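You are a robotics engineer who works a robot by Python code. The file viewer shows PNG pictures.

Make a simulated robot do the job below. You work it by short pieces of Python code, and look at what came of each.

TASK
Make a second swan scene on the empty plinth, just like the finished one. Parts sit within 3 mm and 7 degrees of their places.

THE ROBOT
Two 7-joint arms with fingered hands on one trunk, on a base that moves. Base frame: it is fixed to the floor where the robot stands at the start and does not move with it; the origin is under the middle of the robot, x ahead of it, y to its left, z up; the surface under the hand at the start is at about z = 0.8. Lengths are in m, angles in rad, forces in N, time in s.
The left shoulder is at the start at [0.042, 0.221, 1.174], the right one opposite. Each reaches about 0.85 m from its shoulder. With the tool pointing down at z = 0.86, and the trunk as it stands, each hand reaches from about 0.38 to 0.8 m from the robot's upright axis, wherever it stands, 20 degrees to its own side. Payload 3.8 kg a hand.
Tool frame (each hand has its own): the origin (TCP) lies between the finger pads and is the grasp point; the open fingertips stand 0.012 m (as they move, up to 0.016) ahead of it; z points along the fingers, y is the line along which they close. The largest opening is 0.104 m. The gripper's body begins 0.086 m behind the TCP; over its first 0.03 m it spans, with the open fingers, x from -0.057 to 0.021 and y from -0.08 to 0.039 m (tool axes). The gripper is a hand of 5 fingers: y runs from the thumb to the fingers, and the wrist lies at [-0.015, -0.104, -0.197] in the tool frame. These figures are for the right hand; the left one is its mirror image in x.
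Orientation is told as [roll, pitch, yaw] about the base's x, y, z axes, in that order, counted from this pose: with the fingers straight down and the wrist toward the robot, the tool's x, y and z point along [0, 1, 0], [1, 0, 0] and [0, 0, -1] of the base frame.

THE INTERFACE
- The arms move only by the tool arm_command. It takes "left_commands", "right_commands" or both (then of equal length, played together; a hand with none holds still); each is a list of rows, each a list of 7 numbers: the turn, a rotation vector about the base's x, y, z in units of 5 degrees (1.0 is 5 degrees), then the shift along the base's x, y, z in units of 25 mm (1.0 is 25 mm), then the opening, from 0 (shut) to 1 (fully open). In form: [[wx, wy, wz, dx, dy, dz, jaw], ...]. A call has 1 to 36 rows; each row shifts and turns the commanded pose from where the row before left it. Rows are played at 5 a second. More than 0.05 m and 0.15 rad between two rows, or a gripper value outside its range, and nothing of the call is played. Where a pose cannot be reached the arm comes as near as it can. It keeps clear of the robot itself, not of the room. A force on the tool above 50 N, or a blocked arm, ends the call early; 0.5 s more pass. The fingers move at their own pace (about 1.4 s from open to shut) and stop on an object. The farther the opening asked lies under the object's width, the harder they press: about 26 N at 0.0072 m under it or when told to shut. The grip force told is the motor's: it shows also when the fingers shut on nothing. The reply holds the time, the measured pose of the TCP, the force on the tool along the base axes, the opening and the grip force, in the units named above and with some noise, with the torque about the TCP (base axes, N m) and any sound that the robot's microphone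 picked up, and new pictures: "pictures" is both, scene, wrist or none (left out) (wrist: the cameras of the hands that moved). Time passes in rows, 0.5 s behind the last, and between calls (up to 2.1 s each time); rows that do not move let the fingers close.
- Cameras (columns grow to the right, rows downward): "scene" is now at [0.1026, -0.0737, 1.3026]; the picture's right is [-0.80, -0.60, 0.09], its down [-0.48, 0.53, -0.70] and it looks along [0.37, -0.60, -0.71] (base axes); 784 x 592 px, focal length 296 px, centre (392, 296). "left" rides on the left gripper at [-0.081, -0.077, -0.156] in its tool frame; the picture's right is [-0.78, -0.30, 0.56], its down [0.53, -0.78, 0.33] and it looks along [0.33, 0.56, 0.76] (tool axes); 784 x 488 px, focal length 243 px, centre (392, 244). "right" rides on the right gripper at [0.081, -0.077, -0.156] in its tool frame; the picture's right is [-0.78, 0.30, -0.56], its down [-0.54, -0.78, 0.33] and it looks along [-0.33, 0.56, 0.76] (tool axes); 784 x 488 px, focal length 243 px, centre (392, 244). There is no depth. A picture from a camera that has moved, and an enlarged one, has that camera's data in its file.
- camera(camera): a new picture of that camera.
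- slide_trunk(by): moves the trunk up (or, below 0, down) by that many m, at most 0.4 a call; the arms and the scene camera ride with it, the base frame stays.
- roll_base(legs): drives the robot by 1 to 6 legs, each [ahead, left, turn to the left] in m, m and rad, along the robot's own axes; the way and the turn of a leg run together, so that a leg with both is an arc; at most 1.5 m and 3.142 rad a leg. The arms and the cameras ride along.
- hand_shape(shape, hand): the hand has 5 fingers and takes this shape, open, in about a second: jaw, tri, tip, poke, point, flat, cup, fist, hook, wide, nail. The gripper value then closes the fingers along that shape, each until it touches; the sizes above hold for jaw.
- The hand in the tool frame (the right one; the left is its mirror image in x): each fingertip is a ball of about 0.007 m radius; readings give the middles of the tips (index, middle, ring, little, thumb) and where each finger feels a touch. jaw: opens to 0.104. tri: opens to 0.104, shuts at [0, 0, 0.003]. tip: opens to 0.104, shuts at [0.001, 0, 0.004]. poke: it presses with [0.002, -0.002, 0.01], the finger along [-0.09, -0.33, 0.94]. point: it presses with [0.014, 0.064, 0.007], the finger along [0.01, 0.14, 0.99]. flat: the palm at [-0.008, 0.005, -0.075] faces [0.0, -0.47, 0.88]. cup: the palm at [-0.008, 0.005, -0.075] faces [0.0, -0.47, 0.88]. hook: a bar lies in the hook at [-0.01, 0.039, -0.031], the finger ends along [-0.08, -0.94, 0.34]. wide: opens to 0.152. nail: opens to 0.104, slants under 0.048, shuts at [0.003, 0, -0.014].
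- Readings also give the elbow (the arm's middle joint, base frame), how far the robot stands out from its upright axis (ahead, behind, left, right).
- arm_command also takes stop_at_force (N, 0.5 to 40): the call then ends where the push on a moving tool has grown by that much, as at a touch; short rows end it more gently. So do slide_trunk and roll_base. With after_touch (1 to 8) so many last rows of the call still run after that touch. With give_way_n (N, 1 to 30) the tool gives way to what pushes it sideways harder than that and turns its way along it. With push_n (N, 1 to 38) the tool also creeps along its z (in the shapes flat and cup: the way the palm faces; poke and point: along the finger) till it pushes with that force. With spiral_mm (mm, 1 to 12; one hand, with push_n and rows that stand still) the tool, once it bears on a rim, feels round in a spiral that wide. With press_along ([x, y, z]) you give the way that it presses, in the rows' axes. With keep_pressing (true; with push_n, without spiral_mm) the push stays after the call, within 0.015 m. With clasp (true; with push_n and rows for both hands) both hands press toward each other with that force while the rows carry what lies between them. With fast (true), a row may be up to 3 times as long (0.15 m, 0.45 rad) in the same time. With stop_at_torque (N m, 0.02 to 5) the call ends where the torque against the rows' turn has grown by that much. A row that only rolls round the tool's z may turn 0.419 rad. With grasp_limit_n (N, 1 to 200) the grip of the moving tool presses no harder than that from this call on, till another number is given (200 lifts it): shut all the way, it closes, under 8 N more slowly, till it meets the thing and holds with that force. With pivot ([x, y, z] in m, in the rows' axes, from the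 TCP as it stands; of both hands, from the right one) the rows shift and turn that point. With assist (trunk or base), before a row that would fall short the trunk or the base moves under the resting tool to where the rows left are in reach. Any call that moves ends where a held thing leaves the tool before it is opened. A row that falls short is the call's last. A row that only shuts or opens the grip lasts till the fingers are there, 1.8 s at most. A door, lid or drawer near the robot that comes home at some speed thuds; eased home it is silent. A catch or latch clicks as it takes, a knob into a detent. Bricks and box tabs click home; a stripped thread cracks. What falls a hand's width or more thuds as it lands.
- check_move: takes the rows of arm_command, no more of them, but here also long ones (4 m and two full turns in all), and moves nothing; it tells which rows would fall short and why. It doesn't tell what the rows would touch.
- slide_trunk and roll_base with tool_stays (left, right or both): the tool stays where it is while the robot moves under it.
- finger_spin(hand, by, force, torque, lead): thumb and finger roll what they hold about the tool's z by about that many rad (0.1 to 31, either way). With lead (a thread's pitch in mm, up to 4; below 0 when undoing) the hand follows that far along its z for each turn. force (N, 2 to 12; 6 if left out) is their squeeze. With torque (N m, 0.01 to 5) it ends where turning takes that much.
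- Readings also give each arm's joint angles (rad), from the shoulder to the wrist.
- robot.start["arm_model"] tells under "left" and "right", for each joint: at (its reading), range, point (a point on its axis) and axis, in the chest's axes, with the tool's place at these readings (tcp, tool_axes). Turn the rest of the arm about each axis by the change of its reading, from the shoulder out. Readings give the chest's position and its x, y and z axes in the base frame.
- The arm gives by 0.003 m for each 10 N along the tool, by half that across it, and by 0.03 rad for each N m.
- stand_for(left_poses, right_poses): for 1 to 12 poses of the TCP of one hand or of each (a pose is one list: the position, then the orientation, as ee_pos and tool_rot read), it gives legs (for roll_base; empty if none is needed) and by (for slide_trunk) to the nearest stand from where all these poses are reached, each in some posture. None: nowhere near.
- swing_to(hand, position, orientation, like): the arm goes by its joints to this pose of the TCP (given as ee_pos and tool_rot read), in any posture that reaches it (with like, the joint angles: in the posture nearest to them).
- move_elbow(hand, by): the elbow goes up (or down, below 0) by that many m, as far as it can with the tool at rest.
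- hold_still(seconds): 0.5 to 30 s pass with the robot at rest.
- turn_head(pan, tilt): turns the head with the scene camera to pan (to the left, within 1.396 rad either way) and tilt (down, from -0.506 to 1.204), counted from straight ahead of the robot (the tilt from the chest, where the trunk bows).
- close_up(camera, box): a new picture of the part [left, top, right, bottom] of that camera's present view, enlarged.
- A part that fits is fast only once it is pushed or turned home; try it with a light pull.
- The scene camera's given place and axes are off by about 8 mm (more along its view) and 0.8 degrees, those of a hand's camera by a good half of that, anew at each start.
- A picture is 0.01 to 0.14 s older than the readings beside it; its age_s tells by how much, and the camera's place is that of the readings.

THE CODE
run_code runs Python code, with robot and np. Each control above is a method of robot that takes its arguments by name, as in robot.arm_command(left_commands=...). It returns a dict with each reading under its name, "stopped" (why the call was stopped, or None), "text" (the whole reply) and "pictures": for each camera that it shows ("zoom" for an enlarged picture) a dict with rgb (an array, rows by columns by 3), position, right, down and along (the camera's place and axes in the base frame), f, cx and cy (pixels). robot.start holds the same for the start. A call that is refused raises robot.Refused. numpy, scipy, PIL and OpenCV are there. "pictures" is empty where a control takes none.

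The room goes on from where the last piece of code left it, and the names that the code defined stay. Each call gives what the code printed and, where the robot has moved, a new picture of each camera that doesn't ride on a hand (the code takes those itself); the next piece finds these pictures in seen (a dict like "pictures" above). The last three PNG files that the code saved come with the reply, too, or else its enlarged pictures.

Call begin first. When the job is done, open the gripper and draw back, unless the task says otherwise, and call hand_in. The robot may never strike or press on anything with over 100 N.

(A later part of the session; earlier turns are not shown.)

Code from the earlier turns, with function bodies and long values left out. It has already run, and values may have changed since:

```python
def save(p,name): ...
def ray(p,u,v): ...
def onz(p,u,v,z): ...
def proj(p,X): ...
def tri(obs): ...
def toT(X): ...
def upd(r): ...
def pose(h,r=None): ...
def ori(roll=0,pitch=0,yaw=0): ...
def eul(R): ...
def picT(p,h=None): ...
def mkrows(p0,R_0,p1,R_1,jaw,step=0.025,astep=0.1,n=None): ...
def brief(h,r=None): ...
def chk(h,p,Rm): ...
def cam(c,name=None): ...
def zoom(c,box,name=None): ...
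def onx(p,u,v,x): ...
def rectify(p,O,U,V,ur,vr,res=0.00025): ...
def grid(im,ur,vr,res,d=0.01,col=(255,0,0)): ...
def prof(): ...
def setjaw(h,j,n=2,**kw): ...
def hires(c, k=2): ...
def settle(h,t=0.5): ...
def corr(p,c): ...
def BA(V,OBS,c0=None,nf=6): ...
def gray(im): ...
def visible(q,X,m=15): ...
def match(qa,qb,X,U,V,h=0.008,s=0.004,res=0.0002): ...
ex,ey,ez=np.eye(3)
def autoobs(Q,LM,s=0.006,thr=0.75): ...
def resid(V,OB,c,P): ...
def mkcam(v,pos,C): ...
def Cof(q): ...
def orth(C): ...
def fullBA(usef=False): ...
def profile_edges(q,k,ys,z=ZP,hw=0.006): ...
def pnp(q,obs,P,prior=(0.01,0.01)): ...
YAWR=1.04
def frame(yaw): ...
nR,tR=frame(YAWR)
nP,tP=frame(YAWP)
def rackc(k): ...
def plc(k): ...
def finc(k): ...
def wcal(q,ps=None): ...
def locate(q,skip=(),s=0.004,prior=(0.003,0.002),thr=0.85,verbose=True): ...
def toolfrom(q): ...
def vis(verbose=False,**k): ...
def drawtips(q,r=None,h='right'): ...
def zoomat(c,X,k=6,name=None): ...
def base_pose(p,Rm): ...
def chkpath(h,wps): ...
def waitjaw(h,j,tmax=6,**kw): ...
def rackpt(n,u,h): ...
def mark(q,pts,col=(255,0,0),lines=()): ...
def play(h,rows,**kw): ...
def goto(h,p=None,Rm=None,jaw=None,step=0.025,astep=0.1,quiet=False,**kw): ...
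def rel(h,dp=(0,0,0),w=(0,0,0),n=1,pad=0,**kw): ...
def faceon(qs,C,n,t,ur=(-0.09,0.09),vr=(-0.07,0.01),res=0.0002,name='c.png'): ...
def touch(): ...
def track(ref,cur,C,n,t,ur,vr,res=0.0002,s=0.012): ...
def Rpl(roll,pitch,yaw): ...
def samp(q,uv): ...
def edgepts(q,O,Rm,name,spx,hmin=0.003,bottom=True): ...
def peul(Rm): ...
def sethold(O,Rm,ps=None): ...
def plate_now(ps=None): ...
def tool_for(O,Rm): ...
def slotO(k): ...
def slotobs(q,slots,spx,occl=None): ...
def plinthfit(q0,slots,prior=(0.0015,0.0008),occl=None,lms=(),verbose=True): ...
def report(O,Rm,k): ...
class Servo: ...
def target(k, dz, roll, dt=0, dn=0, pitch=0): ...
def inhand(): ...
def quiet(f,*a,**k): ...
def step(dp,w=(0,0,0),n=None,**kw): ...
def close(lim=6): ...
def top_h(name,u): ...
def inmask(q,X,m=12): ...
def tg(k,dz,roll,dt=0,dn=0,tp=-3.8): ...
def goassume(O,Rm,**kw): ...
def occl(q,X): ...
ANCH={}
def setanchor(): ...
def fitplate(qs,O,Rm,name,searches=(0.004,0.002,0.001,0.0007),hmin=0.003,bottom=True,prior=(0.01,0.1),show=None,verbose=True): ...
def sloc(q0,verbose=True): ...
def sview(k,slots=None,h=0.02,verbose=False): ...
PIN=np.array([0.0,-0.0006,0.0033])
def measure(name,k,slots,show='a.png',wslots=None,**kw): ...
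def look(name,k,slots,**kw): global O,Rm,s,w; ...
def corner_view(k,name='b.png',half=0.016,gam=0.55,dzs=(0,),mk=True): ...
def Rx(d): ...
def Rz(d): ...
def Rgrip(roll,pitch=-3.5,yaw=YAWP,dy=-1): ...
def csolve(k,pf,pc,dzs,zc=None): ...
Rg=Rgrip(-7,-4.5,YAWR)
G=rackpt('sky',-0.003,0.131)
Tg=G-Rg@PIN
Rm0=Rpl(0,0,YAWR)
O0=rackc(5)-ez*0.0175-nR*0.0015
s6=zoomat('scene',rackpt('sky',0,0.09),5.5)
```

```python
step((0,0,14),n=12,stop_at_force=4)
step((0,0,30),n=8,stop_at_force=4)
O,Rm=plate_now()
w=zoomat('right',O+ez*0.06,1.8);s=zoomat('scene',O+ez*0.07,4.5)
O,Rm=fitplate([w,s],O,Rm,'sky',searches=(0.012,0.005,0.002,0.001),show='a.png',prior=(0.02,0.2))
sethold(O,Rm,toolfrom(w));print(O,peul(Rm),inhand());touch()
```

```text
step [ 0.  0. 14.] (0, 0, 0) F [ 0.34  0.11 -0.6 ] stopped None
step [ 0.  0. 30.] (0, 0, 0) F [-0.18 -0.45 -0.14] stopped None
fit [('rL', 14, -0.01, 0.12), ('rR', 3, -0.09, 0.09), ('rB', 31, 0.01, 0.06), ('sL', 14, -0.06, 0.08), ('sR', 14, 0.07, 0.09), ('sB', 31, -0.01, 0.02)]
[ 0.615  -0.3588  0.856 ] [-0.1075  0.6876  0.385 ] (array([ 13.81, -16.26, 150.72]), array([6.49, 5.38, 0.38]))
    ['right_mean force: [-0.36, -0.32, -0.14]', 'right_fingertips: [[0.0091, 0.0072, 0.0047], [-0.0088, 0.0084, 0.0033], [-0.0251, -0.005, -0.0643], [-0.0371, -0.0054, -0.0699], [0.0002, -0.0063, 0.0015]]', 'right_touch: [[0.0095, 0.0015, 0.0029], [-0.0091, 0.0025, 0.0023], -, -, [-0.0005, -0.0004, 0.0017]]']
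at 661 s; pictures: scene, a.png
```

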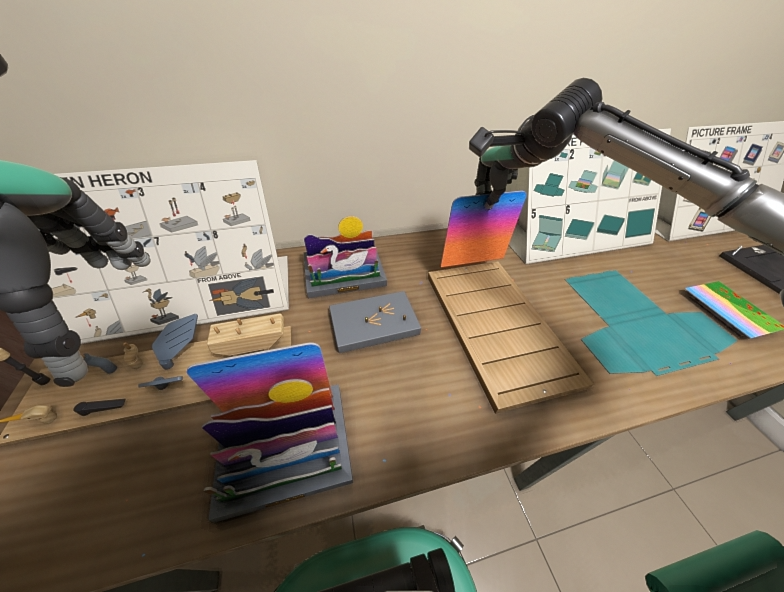

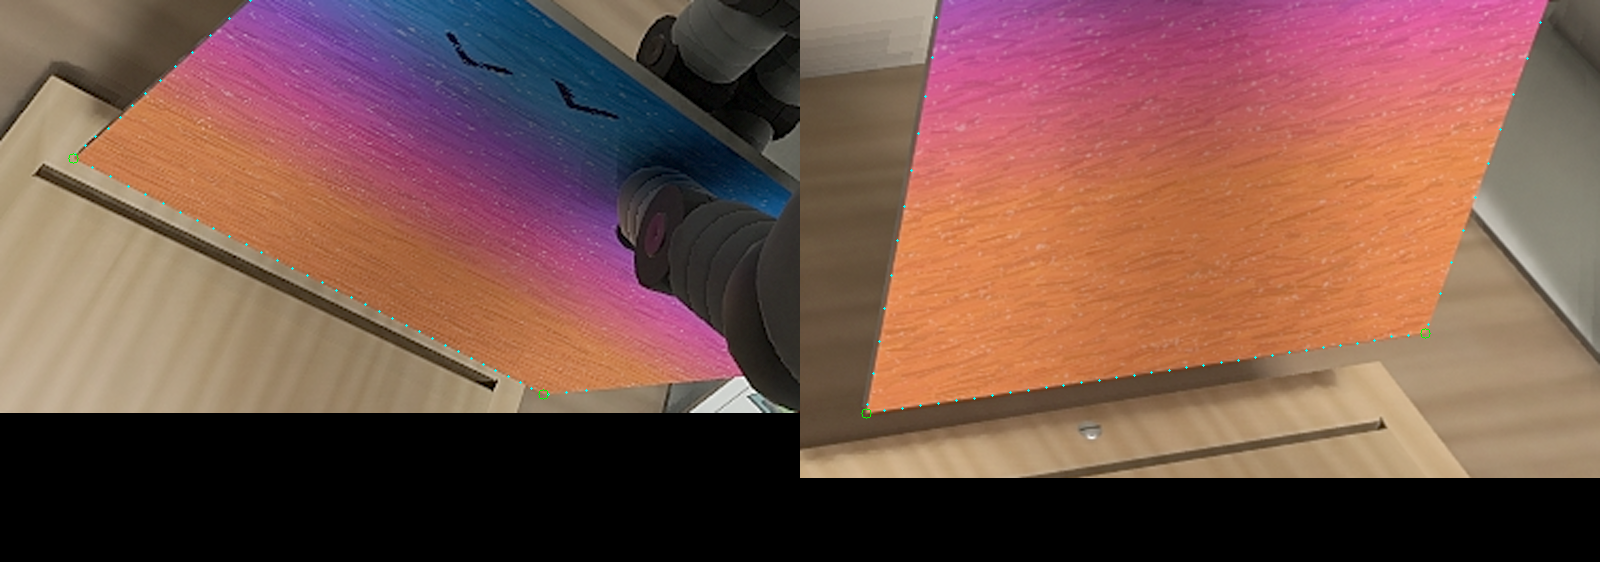

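```python
setanchor()
pS,RS=tool_for(*target(5,0.028,-3.0,dt=-0.195,dn=0.005,pitch=0.3))
p2,R2=tool_for(*target(5,0.028,-3.0,dt=-0.003,dn=0.005,pitch=0.3))
p3,R3=tool_for(*target(5,-0.012,0,pitch=0.3))
print(pS,eul(RS),p2,chkpath('right',[(pS,RS),(p2,R2),(p3,R3)]))
goto('right',pS,RS,step=0.008,stop_at_force=3)
O,Rm=plate_now()
w=zoomat('right',O+ez*0.06+tP*0.05,1.6,'b.png');s=zoomat('scene',O+ez*0.07,4.2)
O,Rm=fitplate([w,s],O,Rm,'sky',searches=(0.008,0.004,0.002,0.001),show='a.png',prior=(0.02,0.2))
report(O,Rm,5);sethold(O,Rm,toolfrom(w));print(inhand())
```

```text
anchor [  1.3      2.9107 148.618 ]
[ 0.7695 -0.2449  1.0053] [-9.4944 -5.0666  1.6175] [ 0.7658 -0.0529  1.0053] right hand would fall short: row 8 (row 8: the arm is stretched; short by 0.013 m and 0.0 rad; another posture of the arm reaches the last pose; with assist the robot looks for a place from which the rows are in reach)
right p [ 0.7684 -0.2461  1.0057] rpy [-9.34 -5.27  1.32] F [ 0.2 -1.1 -0.3] Tq [-0.02 -0.01  0.02] gap 0.0046 grip 8.7 stopped: None
fit [('rL', 14, 1.89, 1.89), ('rR', 3, 0.4, 0.4), ('rB', 31, 0.03, 0.06), ('sL', 14, -0.11, 0.11), ('sR', 14, 0.04, 0.04), ('sB', 31, 0.03, 0.06)]
 foot L (dn,dt,dz) [   1.37 -192.7    30.2 ]  R [   2.61 -192.58   36.26]  rpy [-2.17  0.83  0.41]
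(array([ 16.77, -18.57, 149.34]), array([7.23, 5.99, 1.19]))
at 669 s; pictures: scene, b.png, a.png
```

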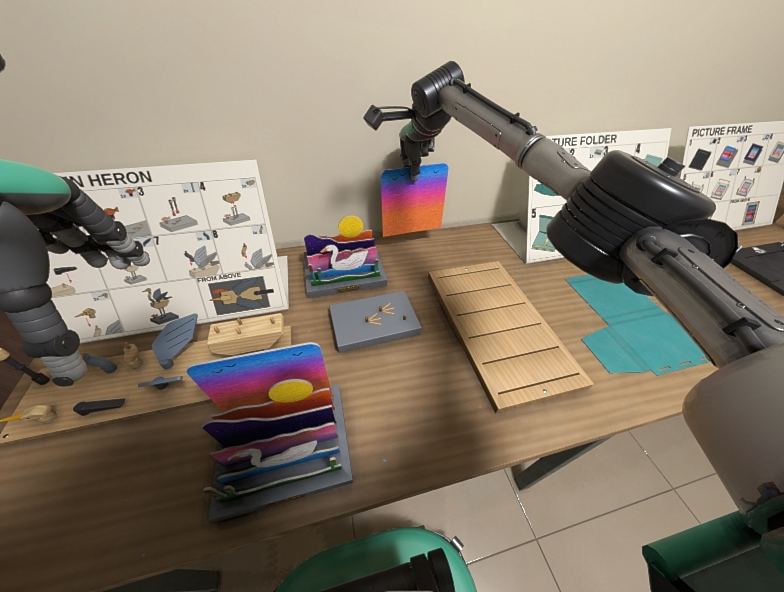

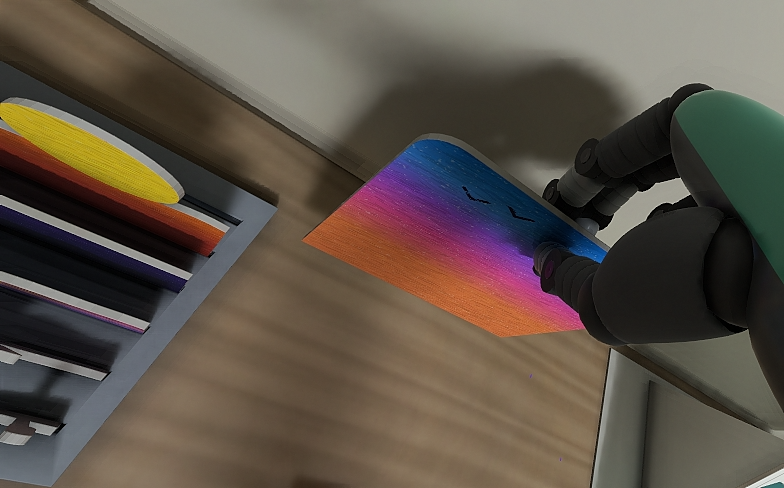

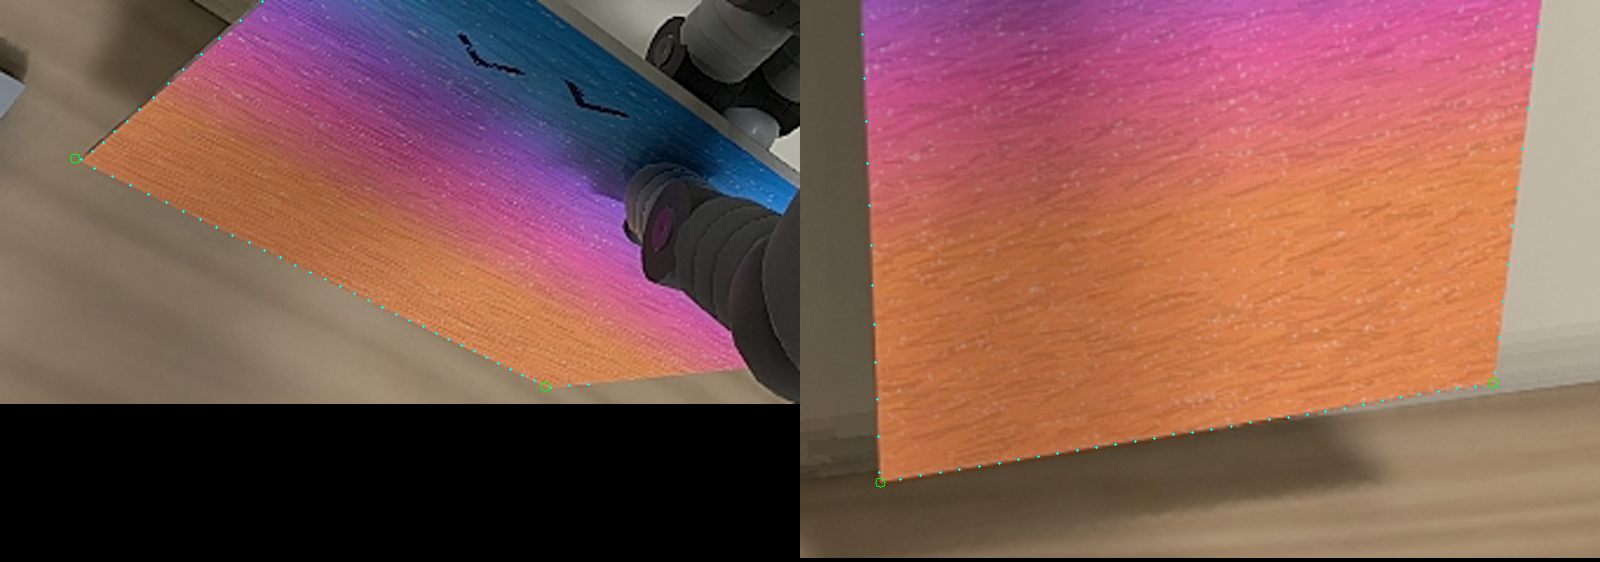

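```python
for dz,dn in ((0.028,0.004),(0.018,0.003),(0.012,0.002)):
    p1,R1=tool_for(*target(5,dz,-3.0,dt=-0.1,dn=dn,pitch=0.3))
    p2,R2=tool_for(*target(5,dz,-3.0,dt=-0.003,dn=dn,pitch=0.3))
    p3,R3=tool_for(*target(5,-0.004,-3,pitch=0.3))
    p4,R4=tool_for(*target(5,-0.012,0,pitch=0.3))
    print(dz,p2,eul(R2),chkpath('right',[(p1,R1),(p2,R2)]),'|',chkpath('right',[(p1,R1),(p2,R2),(p3,R3),(p4,R4),(p4+ez*0.04,R4)]))
r=robot.hold_still(seconds=0.5);print({k:v for k,v in r.items() if 'joint' in k or 'chest' in k or 'elbow' in k})
```

```text
0.028 [ 0.7654 -0.0543  1.0046] [-10.1676  -5.8044   0.9942] right hand would fall short: row 4 (row 4: the arm is stretched; short by 0.006 m and 0.0 rad; the last pose is in reach with the trunk moved by -0.05 m; with assist the robot looks for a place from which the rows are in reach) | right hand would fall short: row 4 (row 4: the arm is stretched; short by 0.006 m and 0.0 rad; another posture of the arm reaches the last pose; with assist the robot looks for a place from which the rows are in reach)
0.018 [ 0.7644 -0.0544  0.9946] [-10.1676  -5.8044   0.9942] every row is in reach | every row is in reach
0.012 [ 0.7634 -0.0544  0.9886] [-10.1676  -5.8044   0.9942] every row is in reach | every row is in reach
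{'left_joint angles': [1.485, 0.915, -0.728, 2.505, 1.353, -2.011, 1.33], 'left_elbow': [0.4041, 0.2956, 1.1522], 'right_joint angles': [1.606, 0.382, -1.236, 0.724, 0.915, -1.047, 0.316], 'right_elbow': [0.159, -0.4142, 1.1547], 'chest position': [0.0042, -0.0017, 1.1731], 'chest axes': [[0.894, -0.4321, -0.1185], [0.4351, 0.9004, 0.0], [0.1067, -0.0515, 0.993]]}
at 669 s; pictures: scene
```

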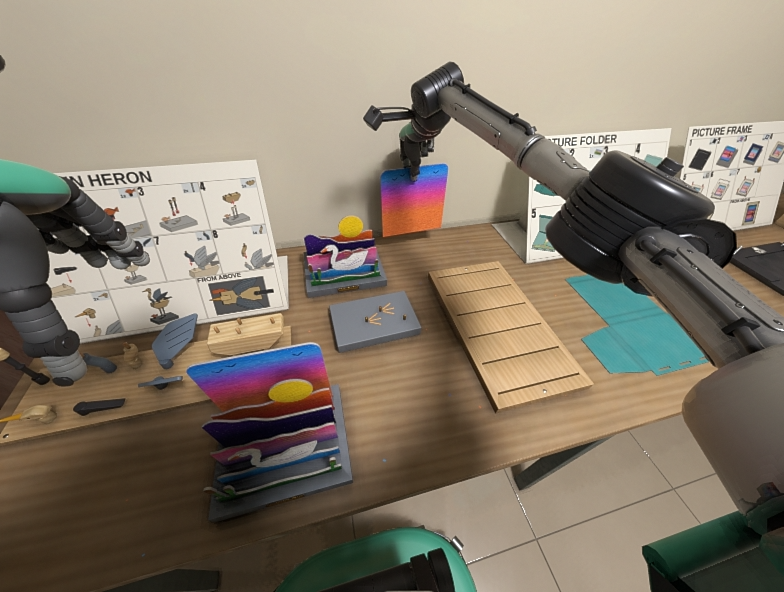

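```python
r=robot.slide_trunk(by=-0.04,tool_stays='both');upd(r);print(r['stopped']);print(r['text'][:300])
r=robot.hold_still(seconds=1);upd(r)
CMD={h:pose(h) for h in ('left','right')}
print({k:v for k,v in r.items() if 'joint' in k or 'chest' in k or 'elbow' in k});print(pose('left')[0],pose('right')[0])
for dz,dn in ((0.04,0.01),(0.028,0.004)):
    p1,R1=tool_for(*target(5,dz,-3.0,dt=-0.1,dn=dn,pitch=0.3))
    p2,R2=tool_for(*target(5,dz,-3.0,dt=-0.003,dn=dn,pitch=0.3))
    print(dz,chkpath('right',[(p1,R1),(p2,R2),(p3,R3),(p4,R4),(p4+ez*0.05,R4)]))
s=sview(4,verbose=True);faceon([s],plc(4),nP,tP,vr=(-0.125,-0.04),res=0.00016);
```

```text
None
time_s: 670.4
left_ee_pos: [0.3688, -0.0214, 1.1214]
left_tool_rot: [-0.001, -0.001, -0.45]
left_wrist_force: [-0.1, -0.3, 0.2]
left_wrist_torque: [0.0, -0.01, 0.01]
left_finger_gap: 0.1036
left_grip_force: 0.1
left_shape: jaw
left_fingertips: [[-0.0065, 0.0583, 0.0032], [0.0107, 0.0597, 0.0042], [0
{'left_joint angles': [1.759, 0.923, -0.787, 2.442, 1.529, -2.011, 1.367], 'left_elbow': [0.4178, 0.2869, 1.154], 'right_joint angles': [1.707, 0.436, -1.243, 0.829, 0.941, -1.138, 0.34], 'right_elbow': [0.1592, -0.432, 1.1305], 'chest position': [0.0163, -0.0077, 1.1341], 'chest axes': [[0.8883, -0.4293, -0.1631], [0.4351, 0.9004, 0.0], [0.1468, -0.071, 0.9866]]}
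[0.3421 0.1423 1.1215] [ 0.7682 -0.2442  1.0056]
0.04 every row is in reach
0.028 every row is in reach
 sloc ['fl', 'fr', 'nl', 'nr', 'A1', 'A2', 'A3', 'B1', 'B2', 'B3', 'hbl', 'hbr', 'card'] c [ 0.34  0.4   0.11 -0.25  0.14  0.09] err px 0.11 0.93
at 671 s; pictures: scene, c.png
```

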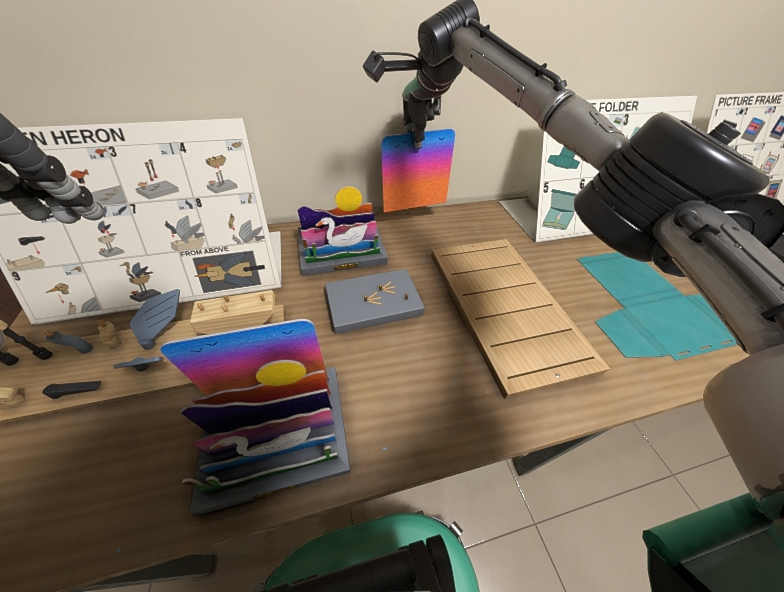

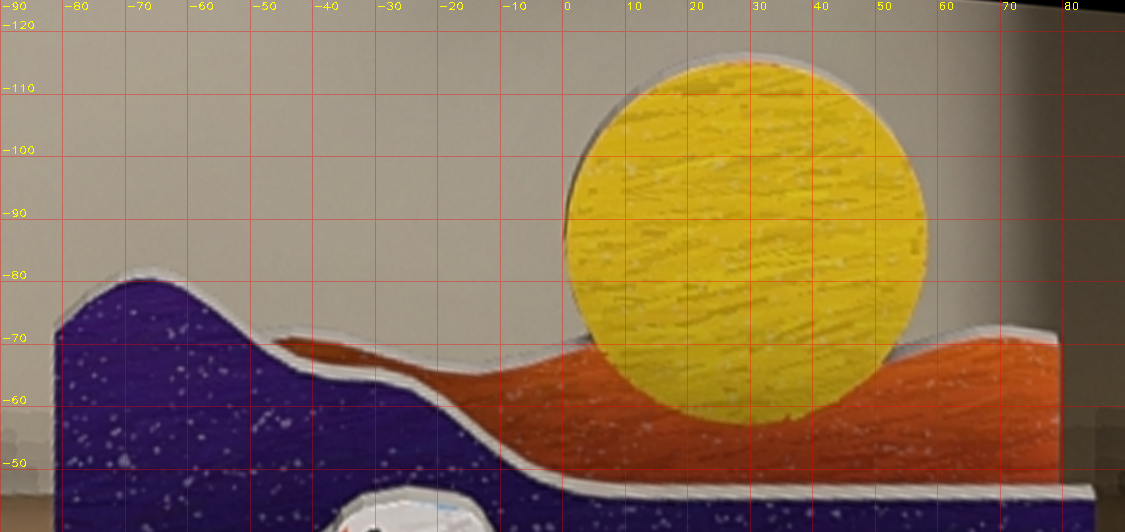

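```python
O,Rm=plate_now()
w=zoomat('right',O+ez*0.06+tP*0.02,1.8);s=zoomat('scene',O+ez*0.07,4.2)
O,Rm=fitplate([w,s],O,Rm,'sky',searches=(0.006,0.004,0.002,0.001),prior=(0.02,0.2))
report(O,Rm,5);sethold(O,Rm,toolfrom(w));print(inhand())
p1,R1=tool_for(*target(5,0.024,-3.0,dt=-0.11,dn=0.003,pitch=0.3))
goto('right',p1,R1,step=0.005,stop_at_force=2)
O,Rm=plate_now()
w=zoomat('right',O+ez*0.04+tP*0.04,1.8,'b.png');s=zoomat('scene',O+ez*0.07,4.2)
O,Rm=fitplate([w,s],O,Rm,'sky',searches=(0.006,0.004,0.002,0.001),show='a.png',prior=(0.02,0.2))
report(O,Rm,5);print(inhand())
```

```text
fit [('rL', 14, -0.04, 0.06), ('rR', 3, -0.12, 0.12), ('rB', 31, 0.01, 0.05), ('sL', 14, -0.02, 0.02), ('sR', 14, 0.08, 0.08), ('sB', 31, 0.0, 0.05)]
 foot L (dn,dt,dz) [   0.49 -193.77   28.94]  R [   2.38 -193.57   36.81]  rpy [-2.82  1.15  0.62]
(array([ 13.92, -18.95, 150.02]), array([6.61, 6.27, 1.44]))
right p [ 0.7653 -0.1618  0.9996] rpy [-9.57 -6.3   0.92] F [ 0.   0.2 -0.6] Tq [-0.03 -0.   -0.01] gap 0.0044 grip 9.0 stopped: None
fit [('rL', 11, -0.58, 0.58), ('rR', 3, -0.27, 0.27), ('rB', 22, -0.05, 0.07), ('sL', 6, 0.04, 0.04), ('sR', 14, 0.09, 0.09), ('sB', 19, 0.03, 0.06)]
 foot L (dn,dt,dz) [   2.72 -112.09   22.61]  R [   3.06 -111.88   30.97]  rpy [-2.99  0.16  0.11]
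(array([ 13.92, -18.95, 150.02]), array([6.61, 6.27, 1.44]))
at 675 s; pictures: scene, b.png, a.png
```

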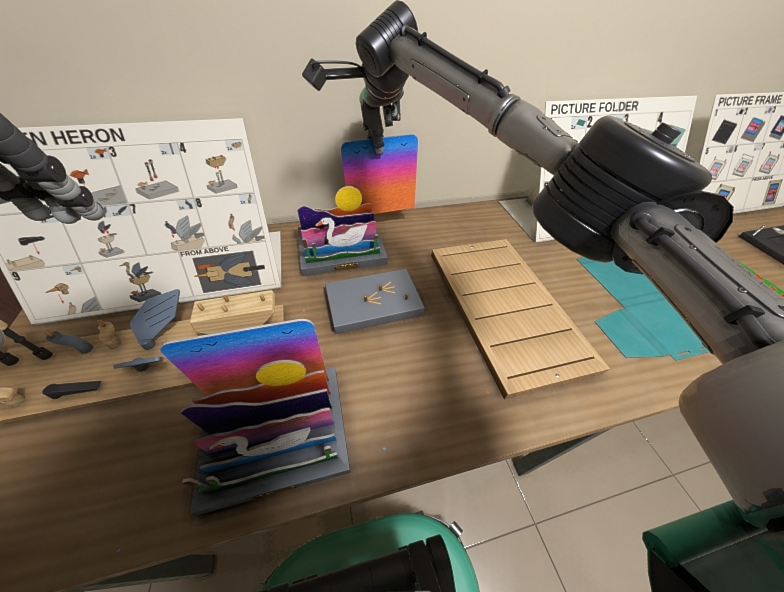

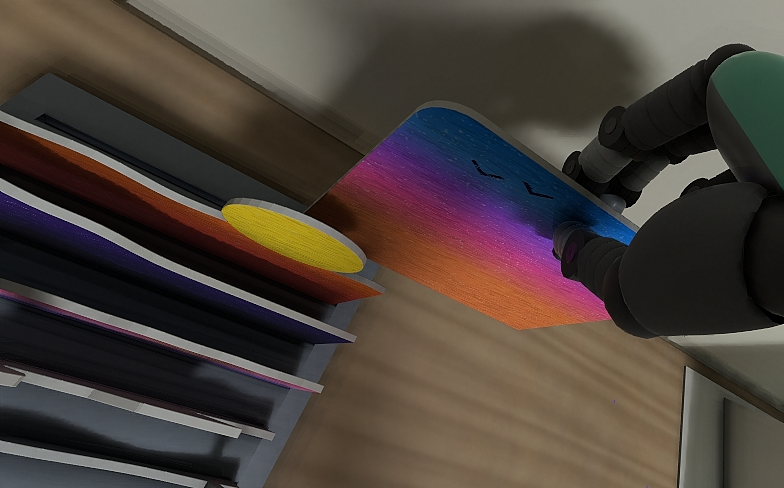

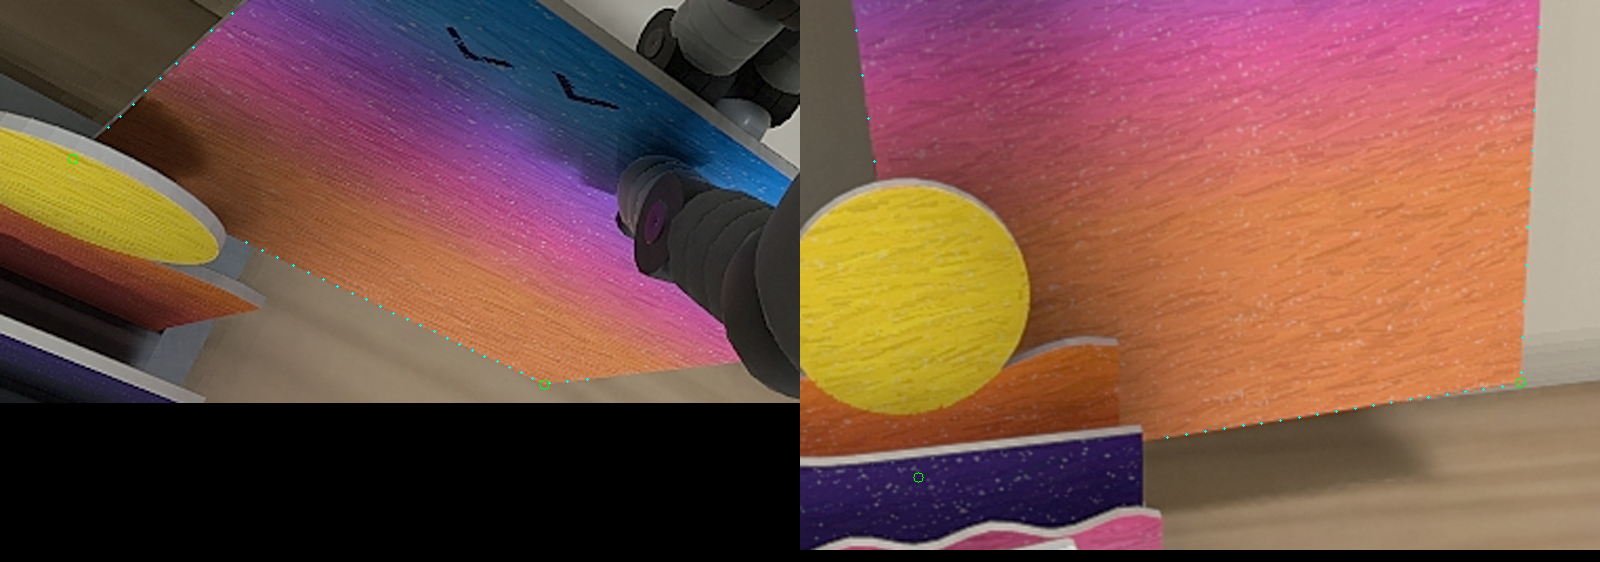

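```python
p2,R2=tool_for(*target(5,0.018,-3.2,dt=-0.004,dn=0.002,pitch=0.3))
goto('right',p2,R2,step=0.005,stop_at_force=2)
SV=Servo()
o=look('sky',5,[5]);print(eul(SV.Rt),inhand())
s=sloc(zoomat('scene',plc(3)+ez*0.075,3.6));faceon([s],plc(5),nP,tP,vr=(-0.205,-0.09),res=0.0002)
z,cr=corner_view(5)
```

```text
right p [ 0.7628 -0.0558  0.9968] rpy [-9.97 -5.96  0.69] F [-0.6  0.3 -0.7] Tq [-0.01 -0.   -0.01] gap 0.0043 grip 8.7 stopped: None
 loc right lines 3 ends 1 lms 0 c [ 0.2  -0.13  0.07 -0.14 -1.39 -0.05] med mm 1.037
 sloc ['fl', 'fr', 'nl', 'A2', 'A3', 'B1', 'B2', 'B3', 'hbl', 'hbr', 'card'] c [-0.17  0.07 -0.02  0.01 -0.19 -0.29] err px 0.14 0.74
fit [('rL', 14, -0.03, 0.15), ('rB', 23, -0.0, 0.04), ('sL', 8, -0.01, 0.04), ('sR', 8, 0.85, 0.85)]
 foot L (dn,dt,dz) [ 2.37 -4.82 19.68]  R [ 2.29 -4.59 28.28]  rpy [-3.08  0.47 -0.05]
[-9.9589 -5.9639  0.6941] (array([ 15.07, -19.11, 150.35]), array([6.98, 6.28, 1.47]))
 sloc ['fl', 'fr', 'nl', 'B2', 'B3', 'hbl', 'hbr', 'card'] c [-0.13  0.05 -0.04  0.06 -0.22 -0.33] err px 0.11 1.04
crop 241 146 3.260869565217391
at 680 s; pictures: scene, a.png, c.png, b.png
```

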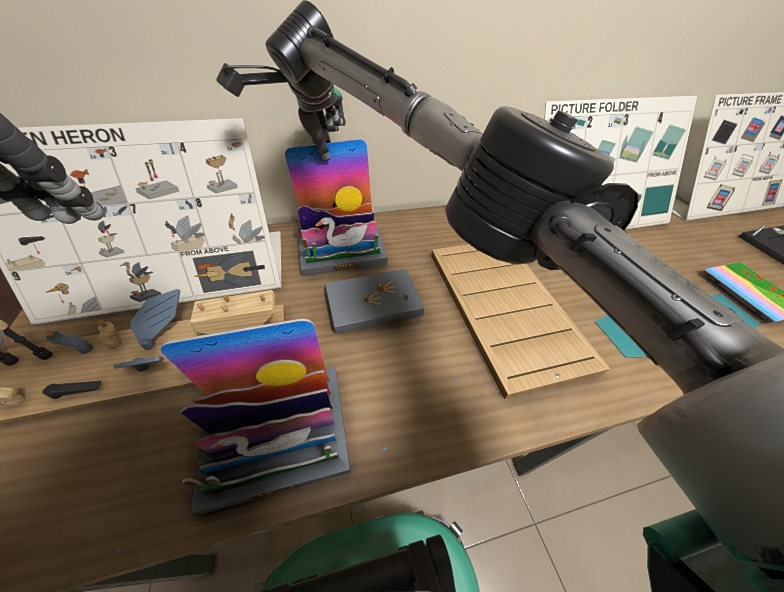

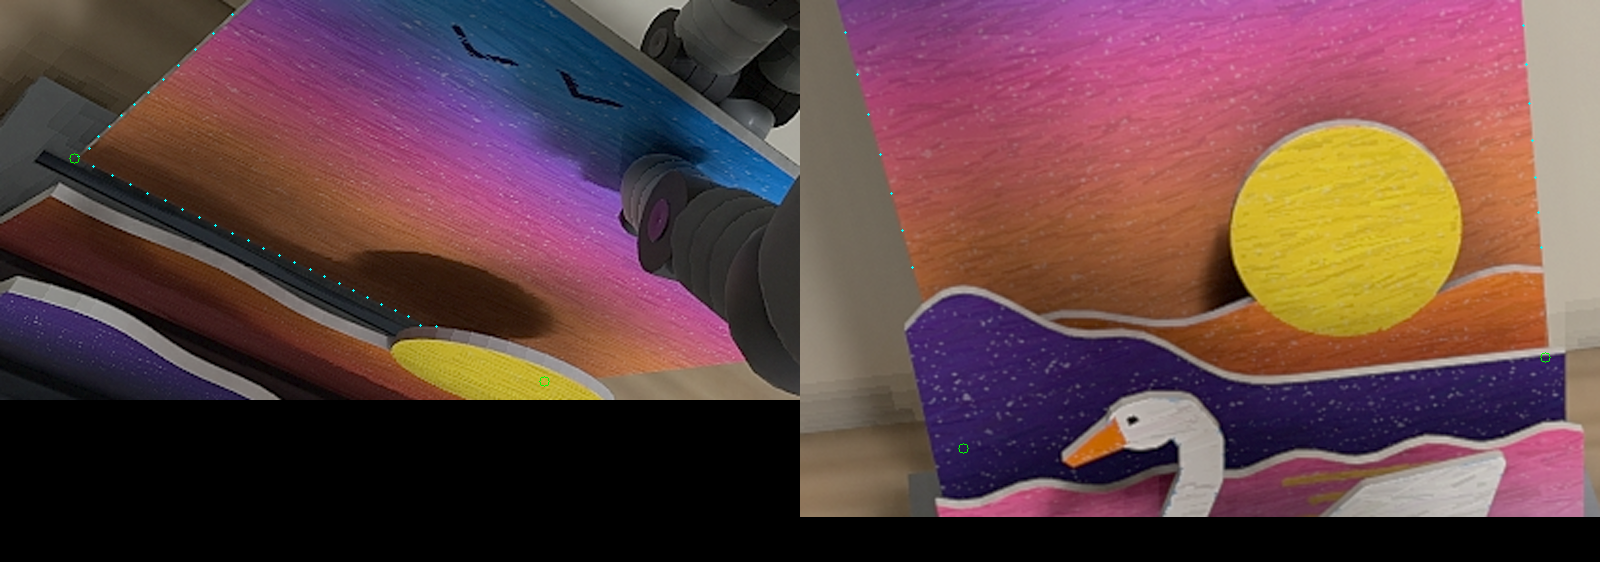

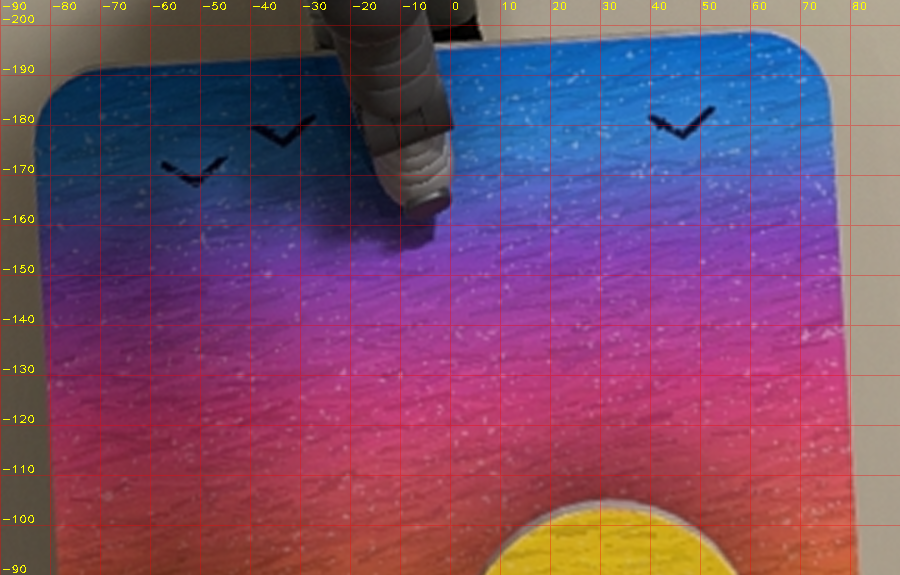

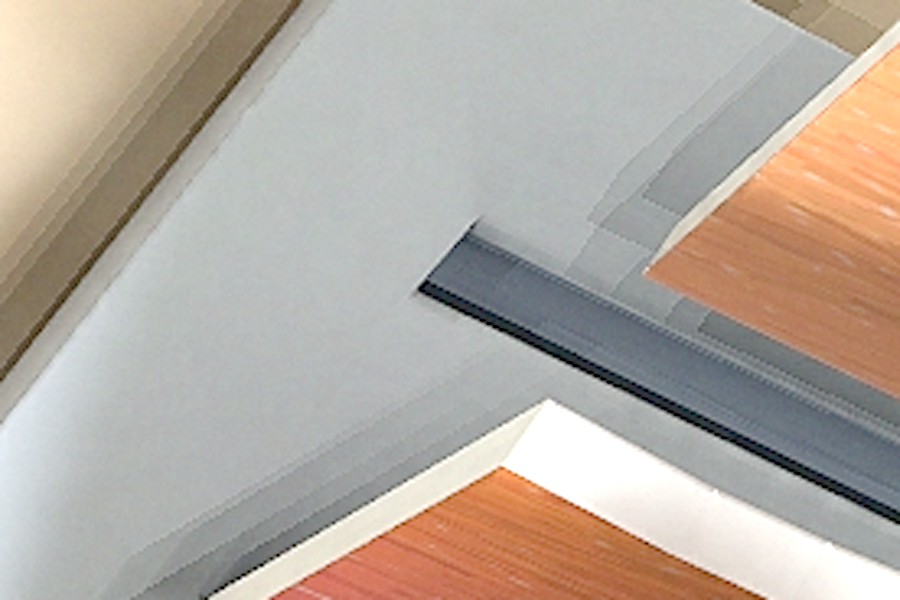

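```python
csolve(5,(415,291),(644,272),(17,18,19.5))
step((-1.7,1.7,-13.5),n=8,stop_at_force=2)
def topview(k=5,vr=(-0.19,-0.14)):
    s=sloc(zoomat('scene',plc(3)+ez*0.06,3.6));faceon([s],plc(k),nP,tP,vr=vr,res=0.00016);return s
s=topview()
z,cr=corner_view(5)
```

```text
dz 17 dn 0.81 dt -5.62
dz 18 dn 0.54 dt -5.50
dz 19.5 dn 0.13 dt -5.32
step [ -1.7   1.7 -13.5] (0, 0, 0) F [ 0.02  0.26 -0.49] stopped None
 sloc ['fl', 'fr', 'nl', 'A3', 'B1', 'B2', 'B3', 'hbl', 'hbr', 'card'] c [-0.27  0.01 -0.01  0.13 -0.27 -0.36] err px 0.12 0.46
crop 238 143 3.1578947368421053
at 682 s; pictures: scene, c.png, b.png
```

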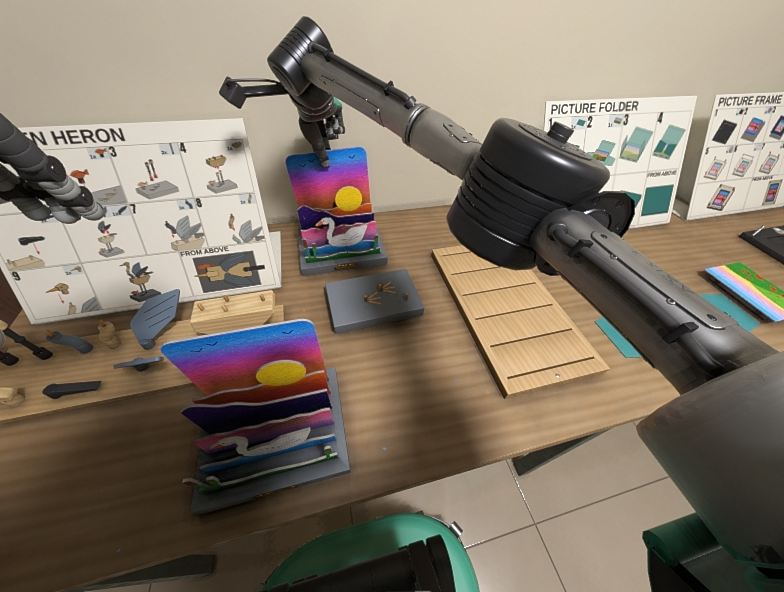

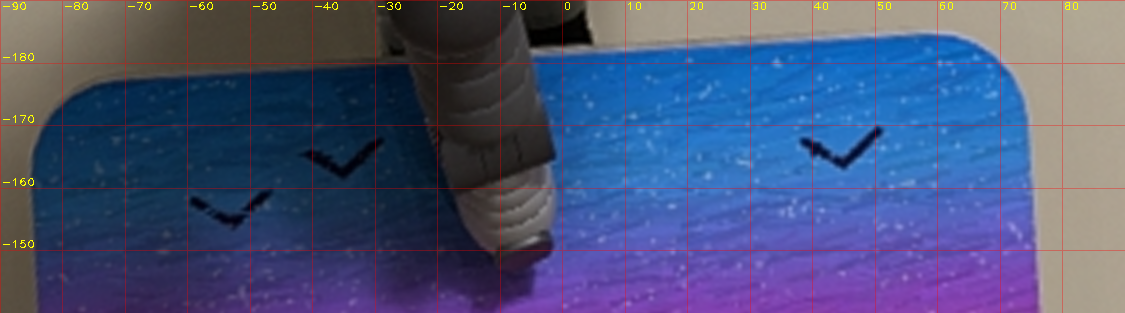

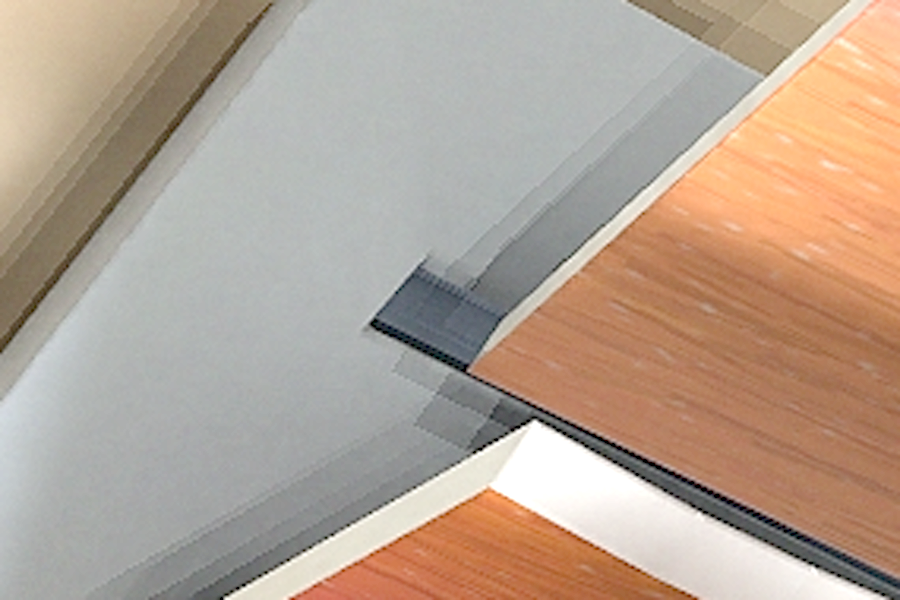

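```python
csolve(5,(366,326),(468,369),(4,5,6))
step((1.5,0.8,-3),n=4,stop_at_force=2)
s=topview()
z,cr=corner_view(5)
```

```text
dz 4 dn -1.13 dt -3.91
dz 5 dn -1.41 dt -3.79
dz 6 dn -1.69 dt -3.66
step [ 1.5  0.8 -3. ] (0, 0, 0) F [ 0.15  0.44 -0.29] stopped None
 sloc ['fl', 'fr', 'nl', 'A3', 'B1', 'B2', 'B3', 'hbl', 'hbr', 'card'] c [-0.08 -0.15  0.15  0.04 -0.1  -0.31] err px 0.11 0.76
crop 236 142 3.125
at 684 s; pictures: scene, c.png, b.png
```

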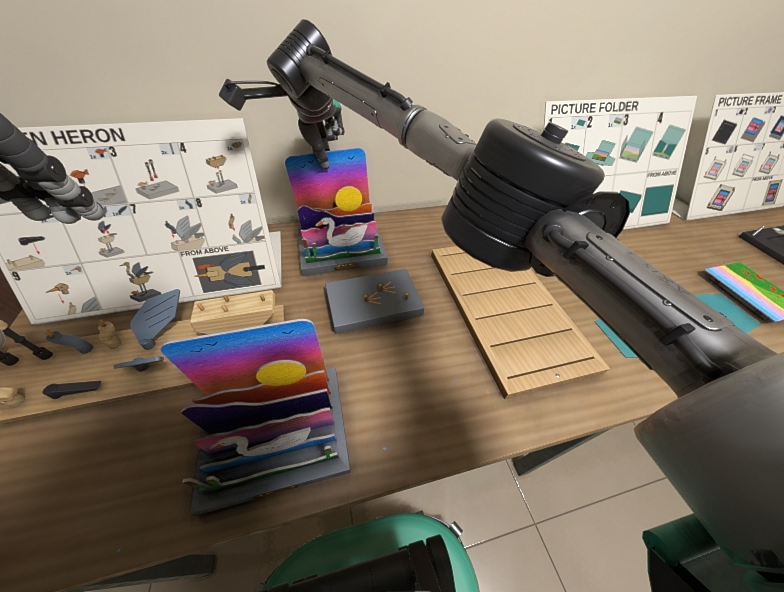

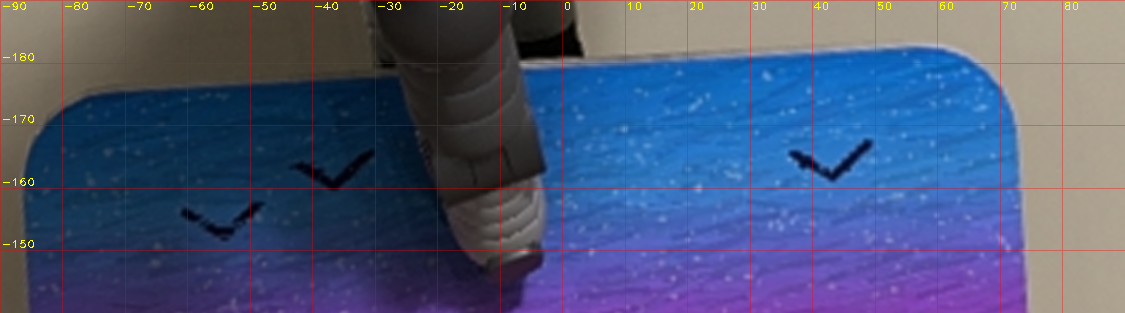

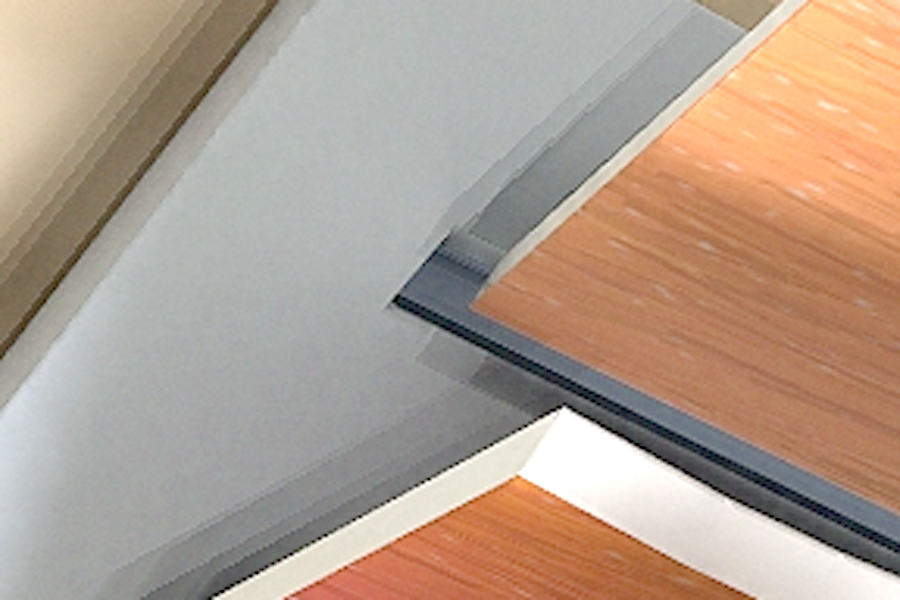

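```python
csolve(5,(391,303),(471,307),(1.5,2,2.5,3))
```

```text
dz 1.5 dn 0.80 dt -2.22
dz 2 dn 0.66 dt -2.16
dz 2.5 dn 0.53 dt -2.10
dz 3 dn 0.39 dt -2.04
at 684 s; pictures: none, as the robot has not moved
```

```python
step((-0.5,-0.3,-4.5),n=5,stop_at_force=2)
s=topview()
z,cr=corner_view(5)
```

```text
step [-0.5 -0.3 -4.5] (0, 0, 0) F [ 0.36 -0.09 -0.94] stopped None
 sloc ['fl', 'fr', 'nl', 'A3', 'B1', 'B2', 'B3', 'hbl', 'hbr', 'card'] c [-0.23 -0.03  0.01  0.05 -0.22 -0.36] err px 0.09 0.61
crop 235 141 3.0927835051546393
at 685 s; pictures: scene, c.png, b.png
```

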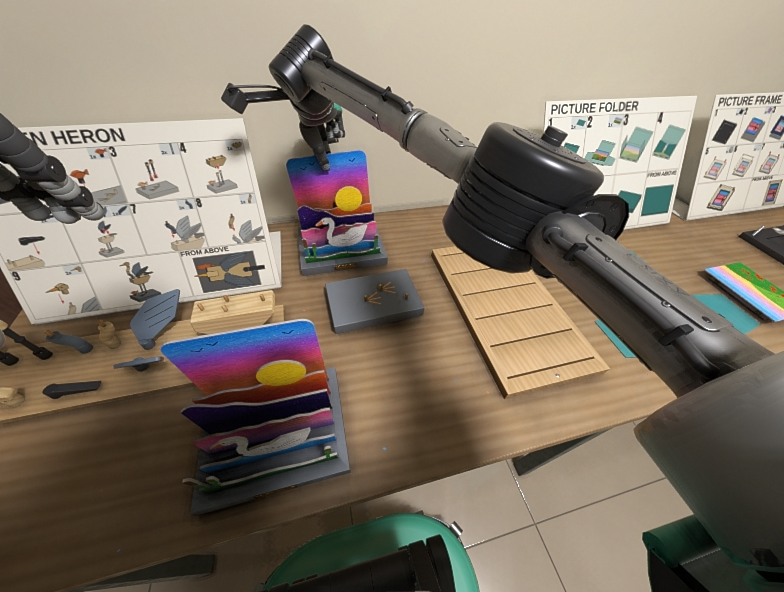

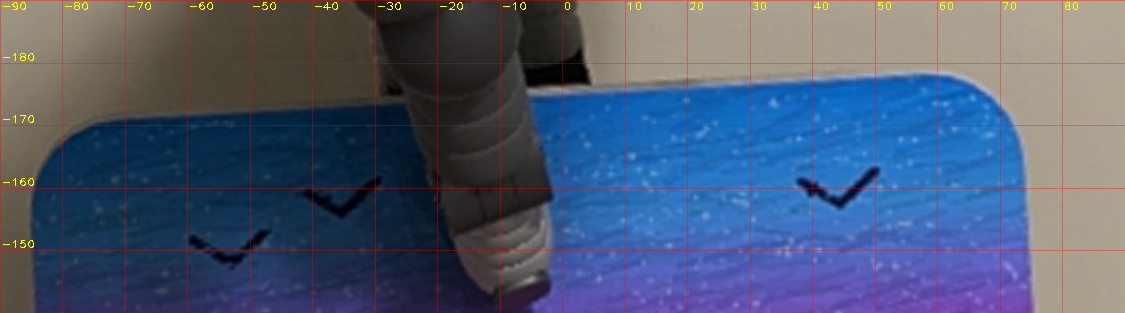

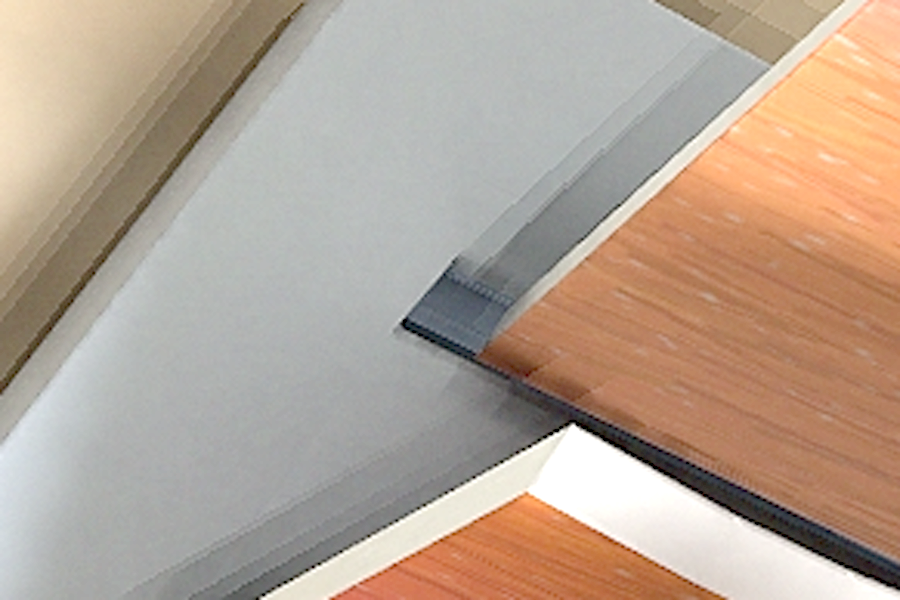

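```python
csolve(5,(399,327),(478,354),(0,-1,-2))
step((0,0.5,-2.5),n=4,stop_at_force=2)
step((0,2.2,0),n=3,stop_at_force=2)
s=topview()
z,cr=corner_view(5)
```

```text
dz 0 dn 0.18 dt -3.01
dz -1 dn 0.46 dt -3.13
dz -2 dn 0.74 dt -3.25
step [ 0.   0.5 -2.5] (0, 0, 0) F [ 0.06 -0.24 -0.77] stopped None
step [0.  2.2 0. ] (0, 0, 0) F [-0.04  0.   -0.19] stopped None
 sloc ['fl', 'fr', 'nl', 'A3', 'B1', 'B2', 'B3', 'hbl', 'hbr', 'card'] c [-0.08 -0.14  0.07  0.09 -0.12 -0.3 ] err px 0.13 0.44
crop 234 140 3.0927835051546393
at 688 s; pictures: scene, c.png, b.png
```

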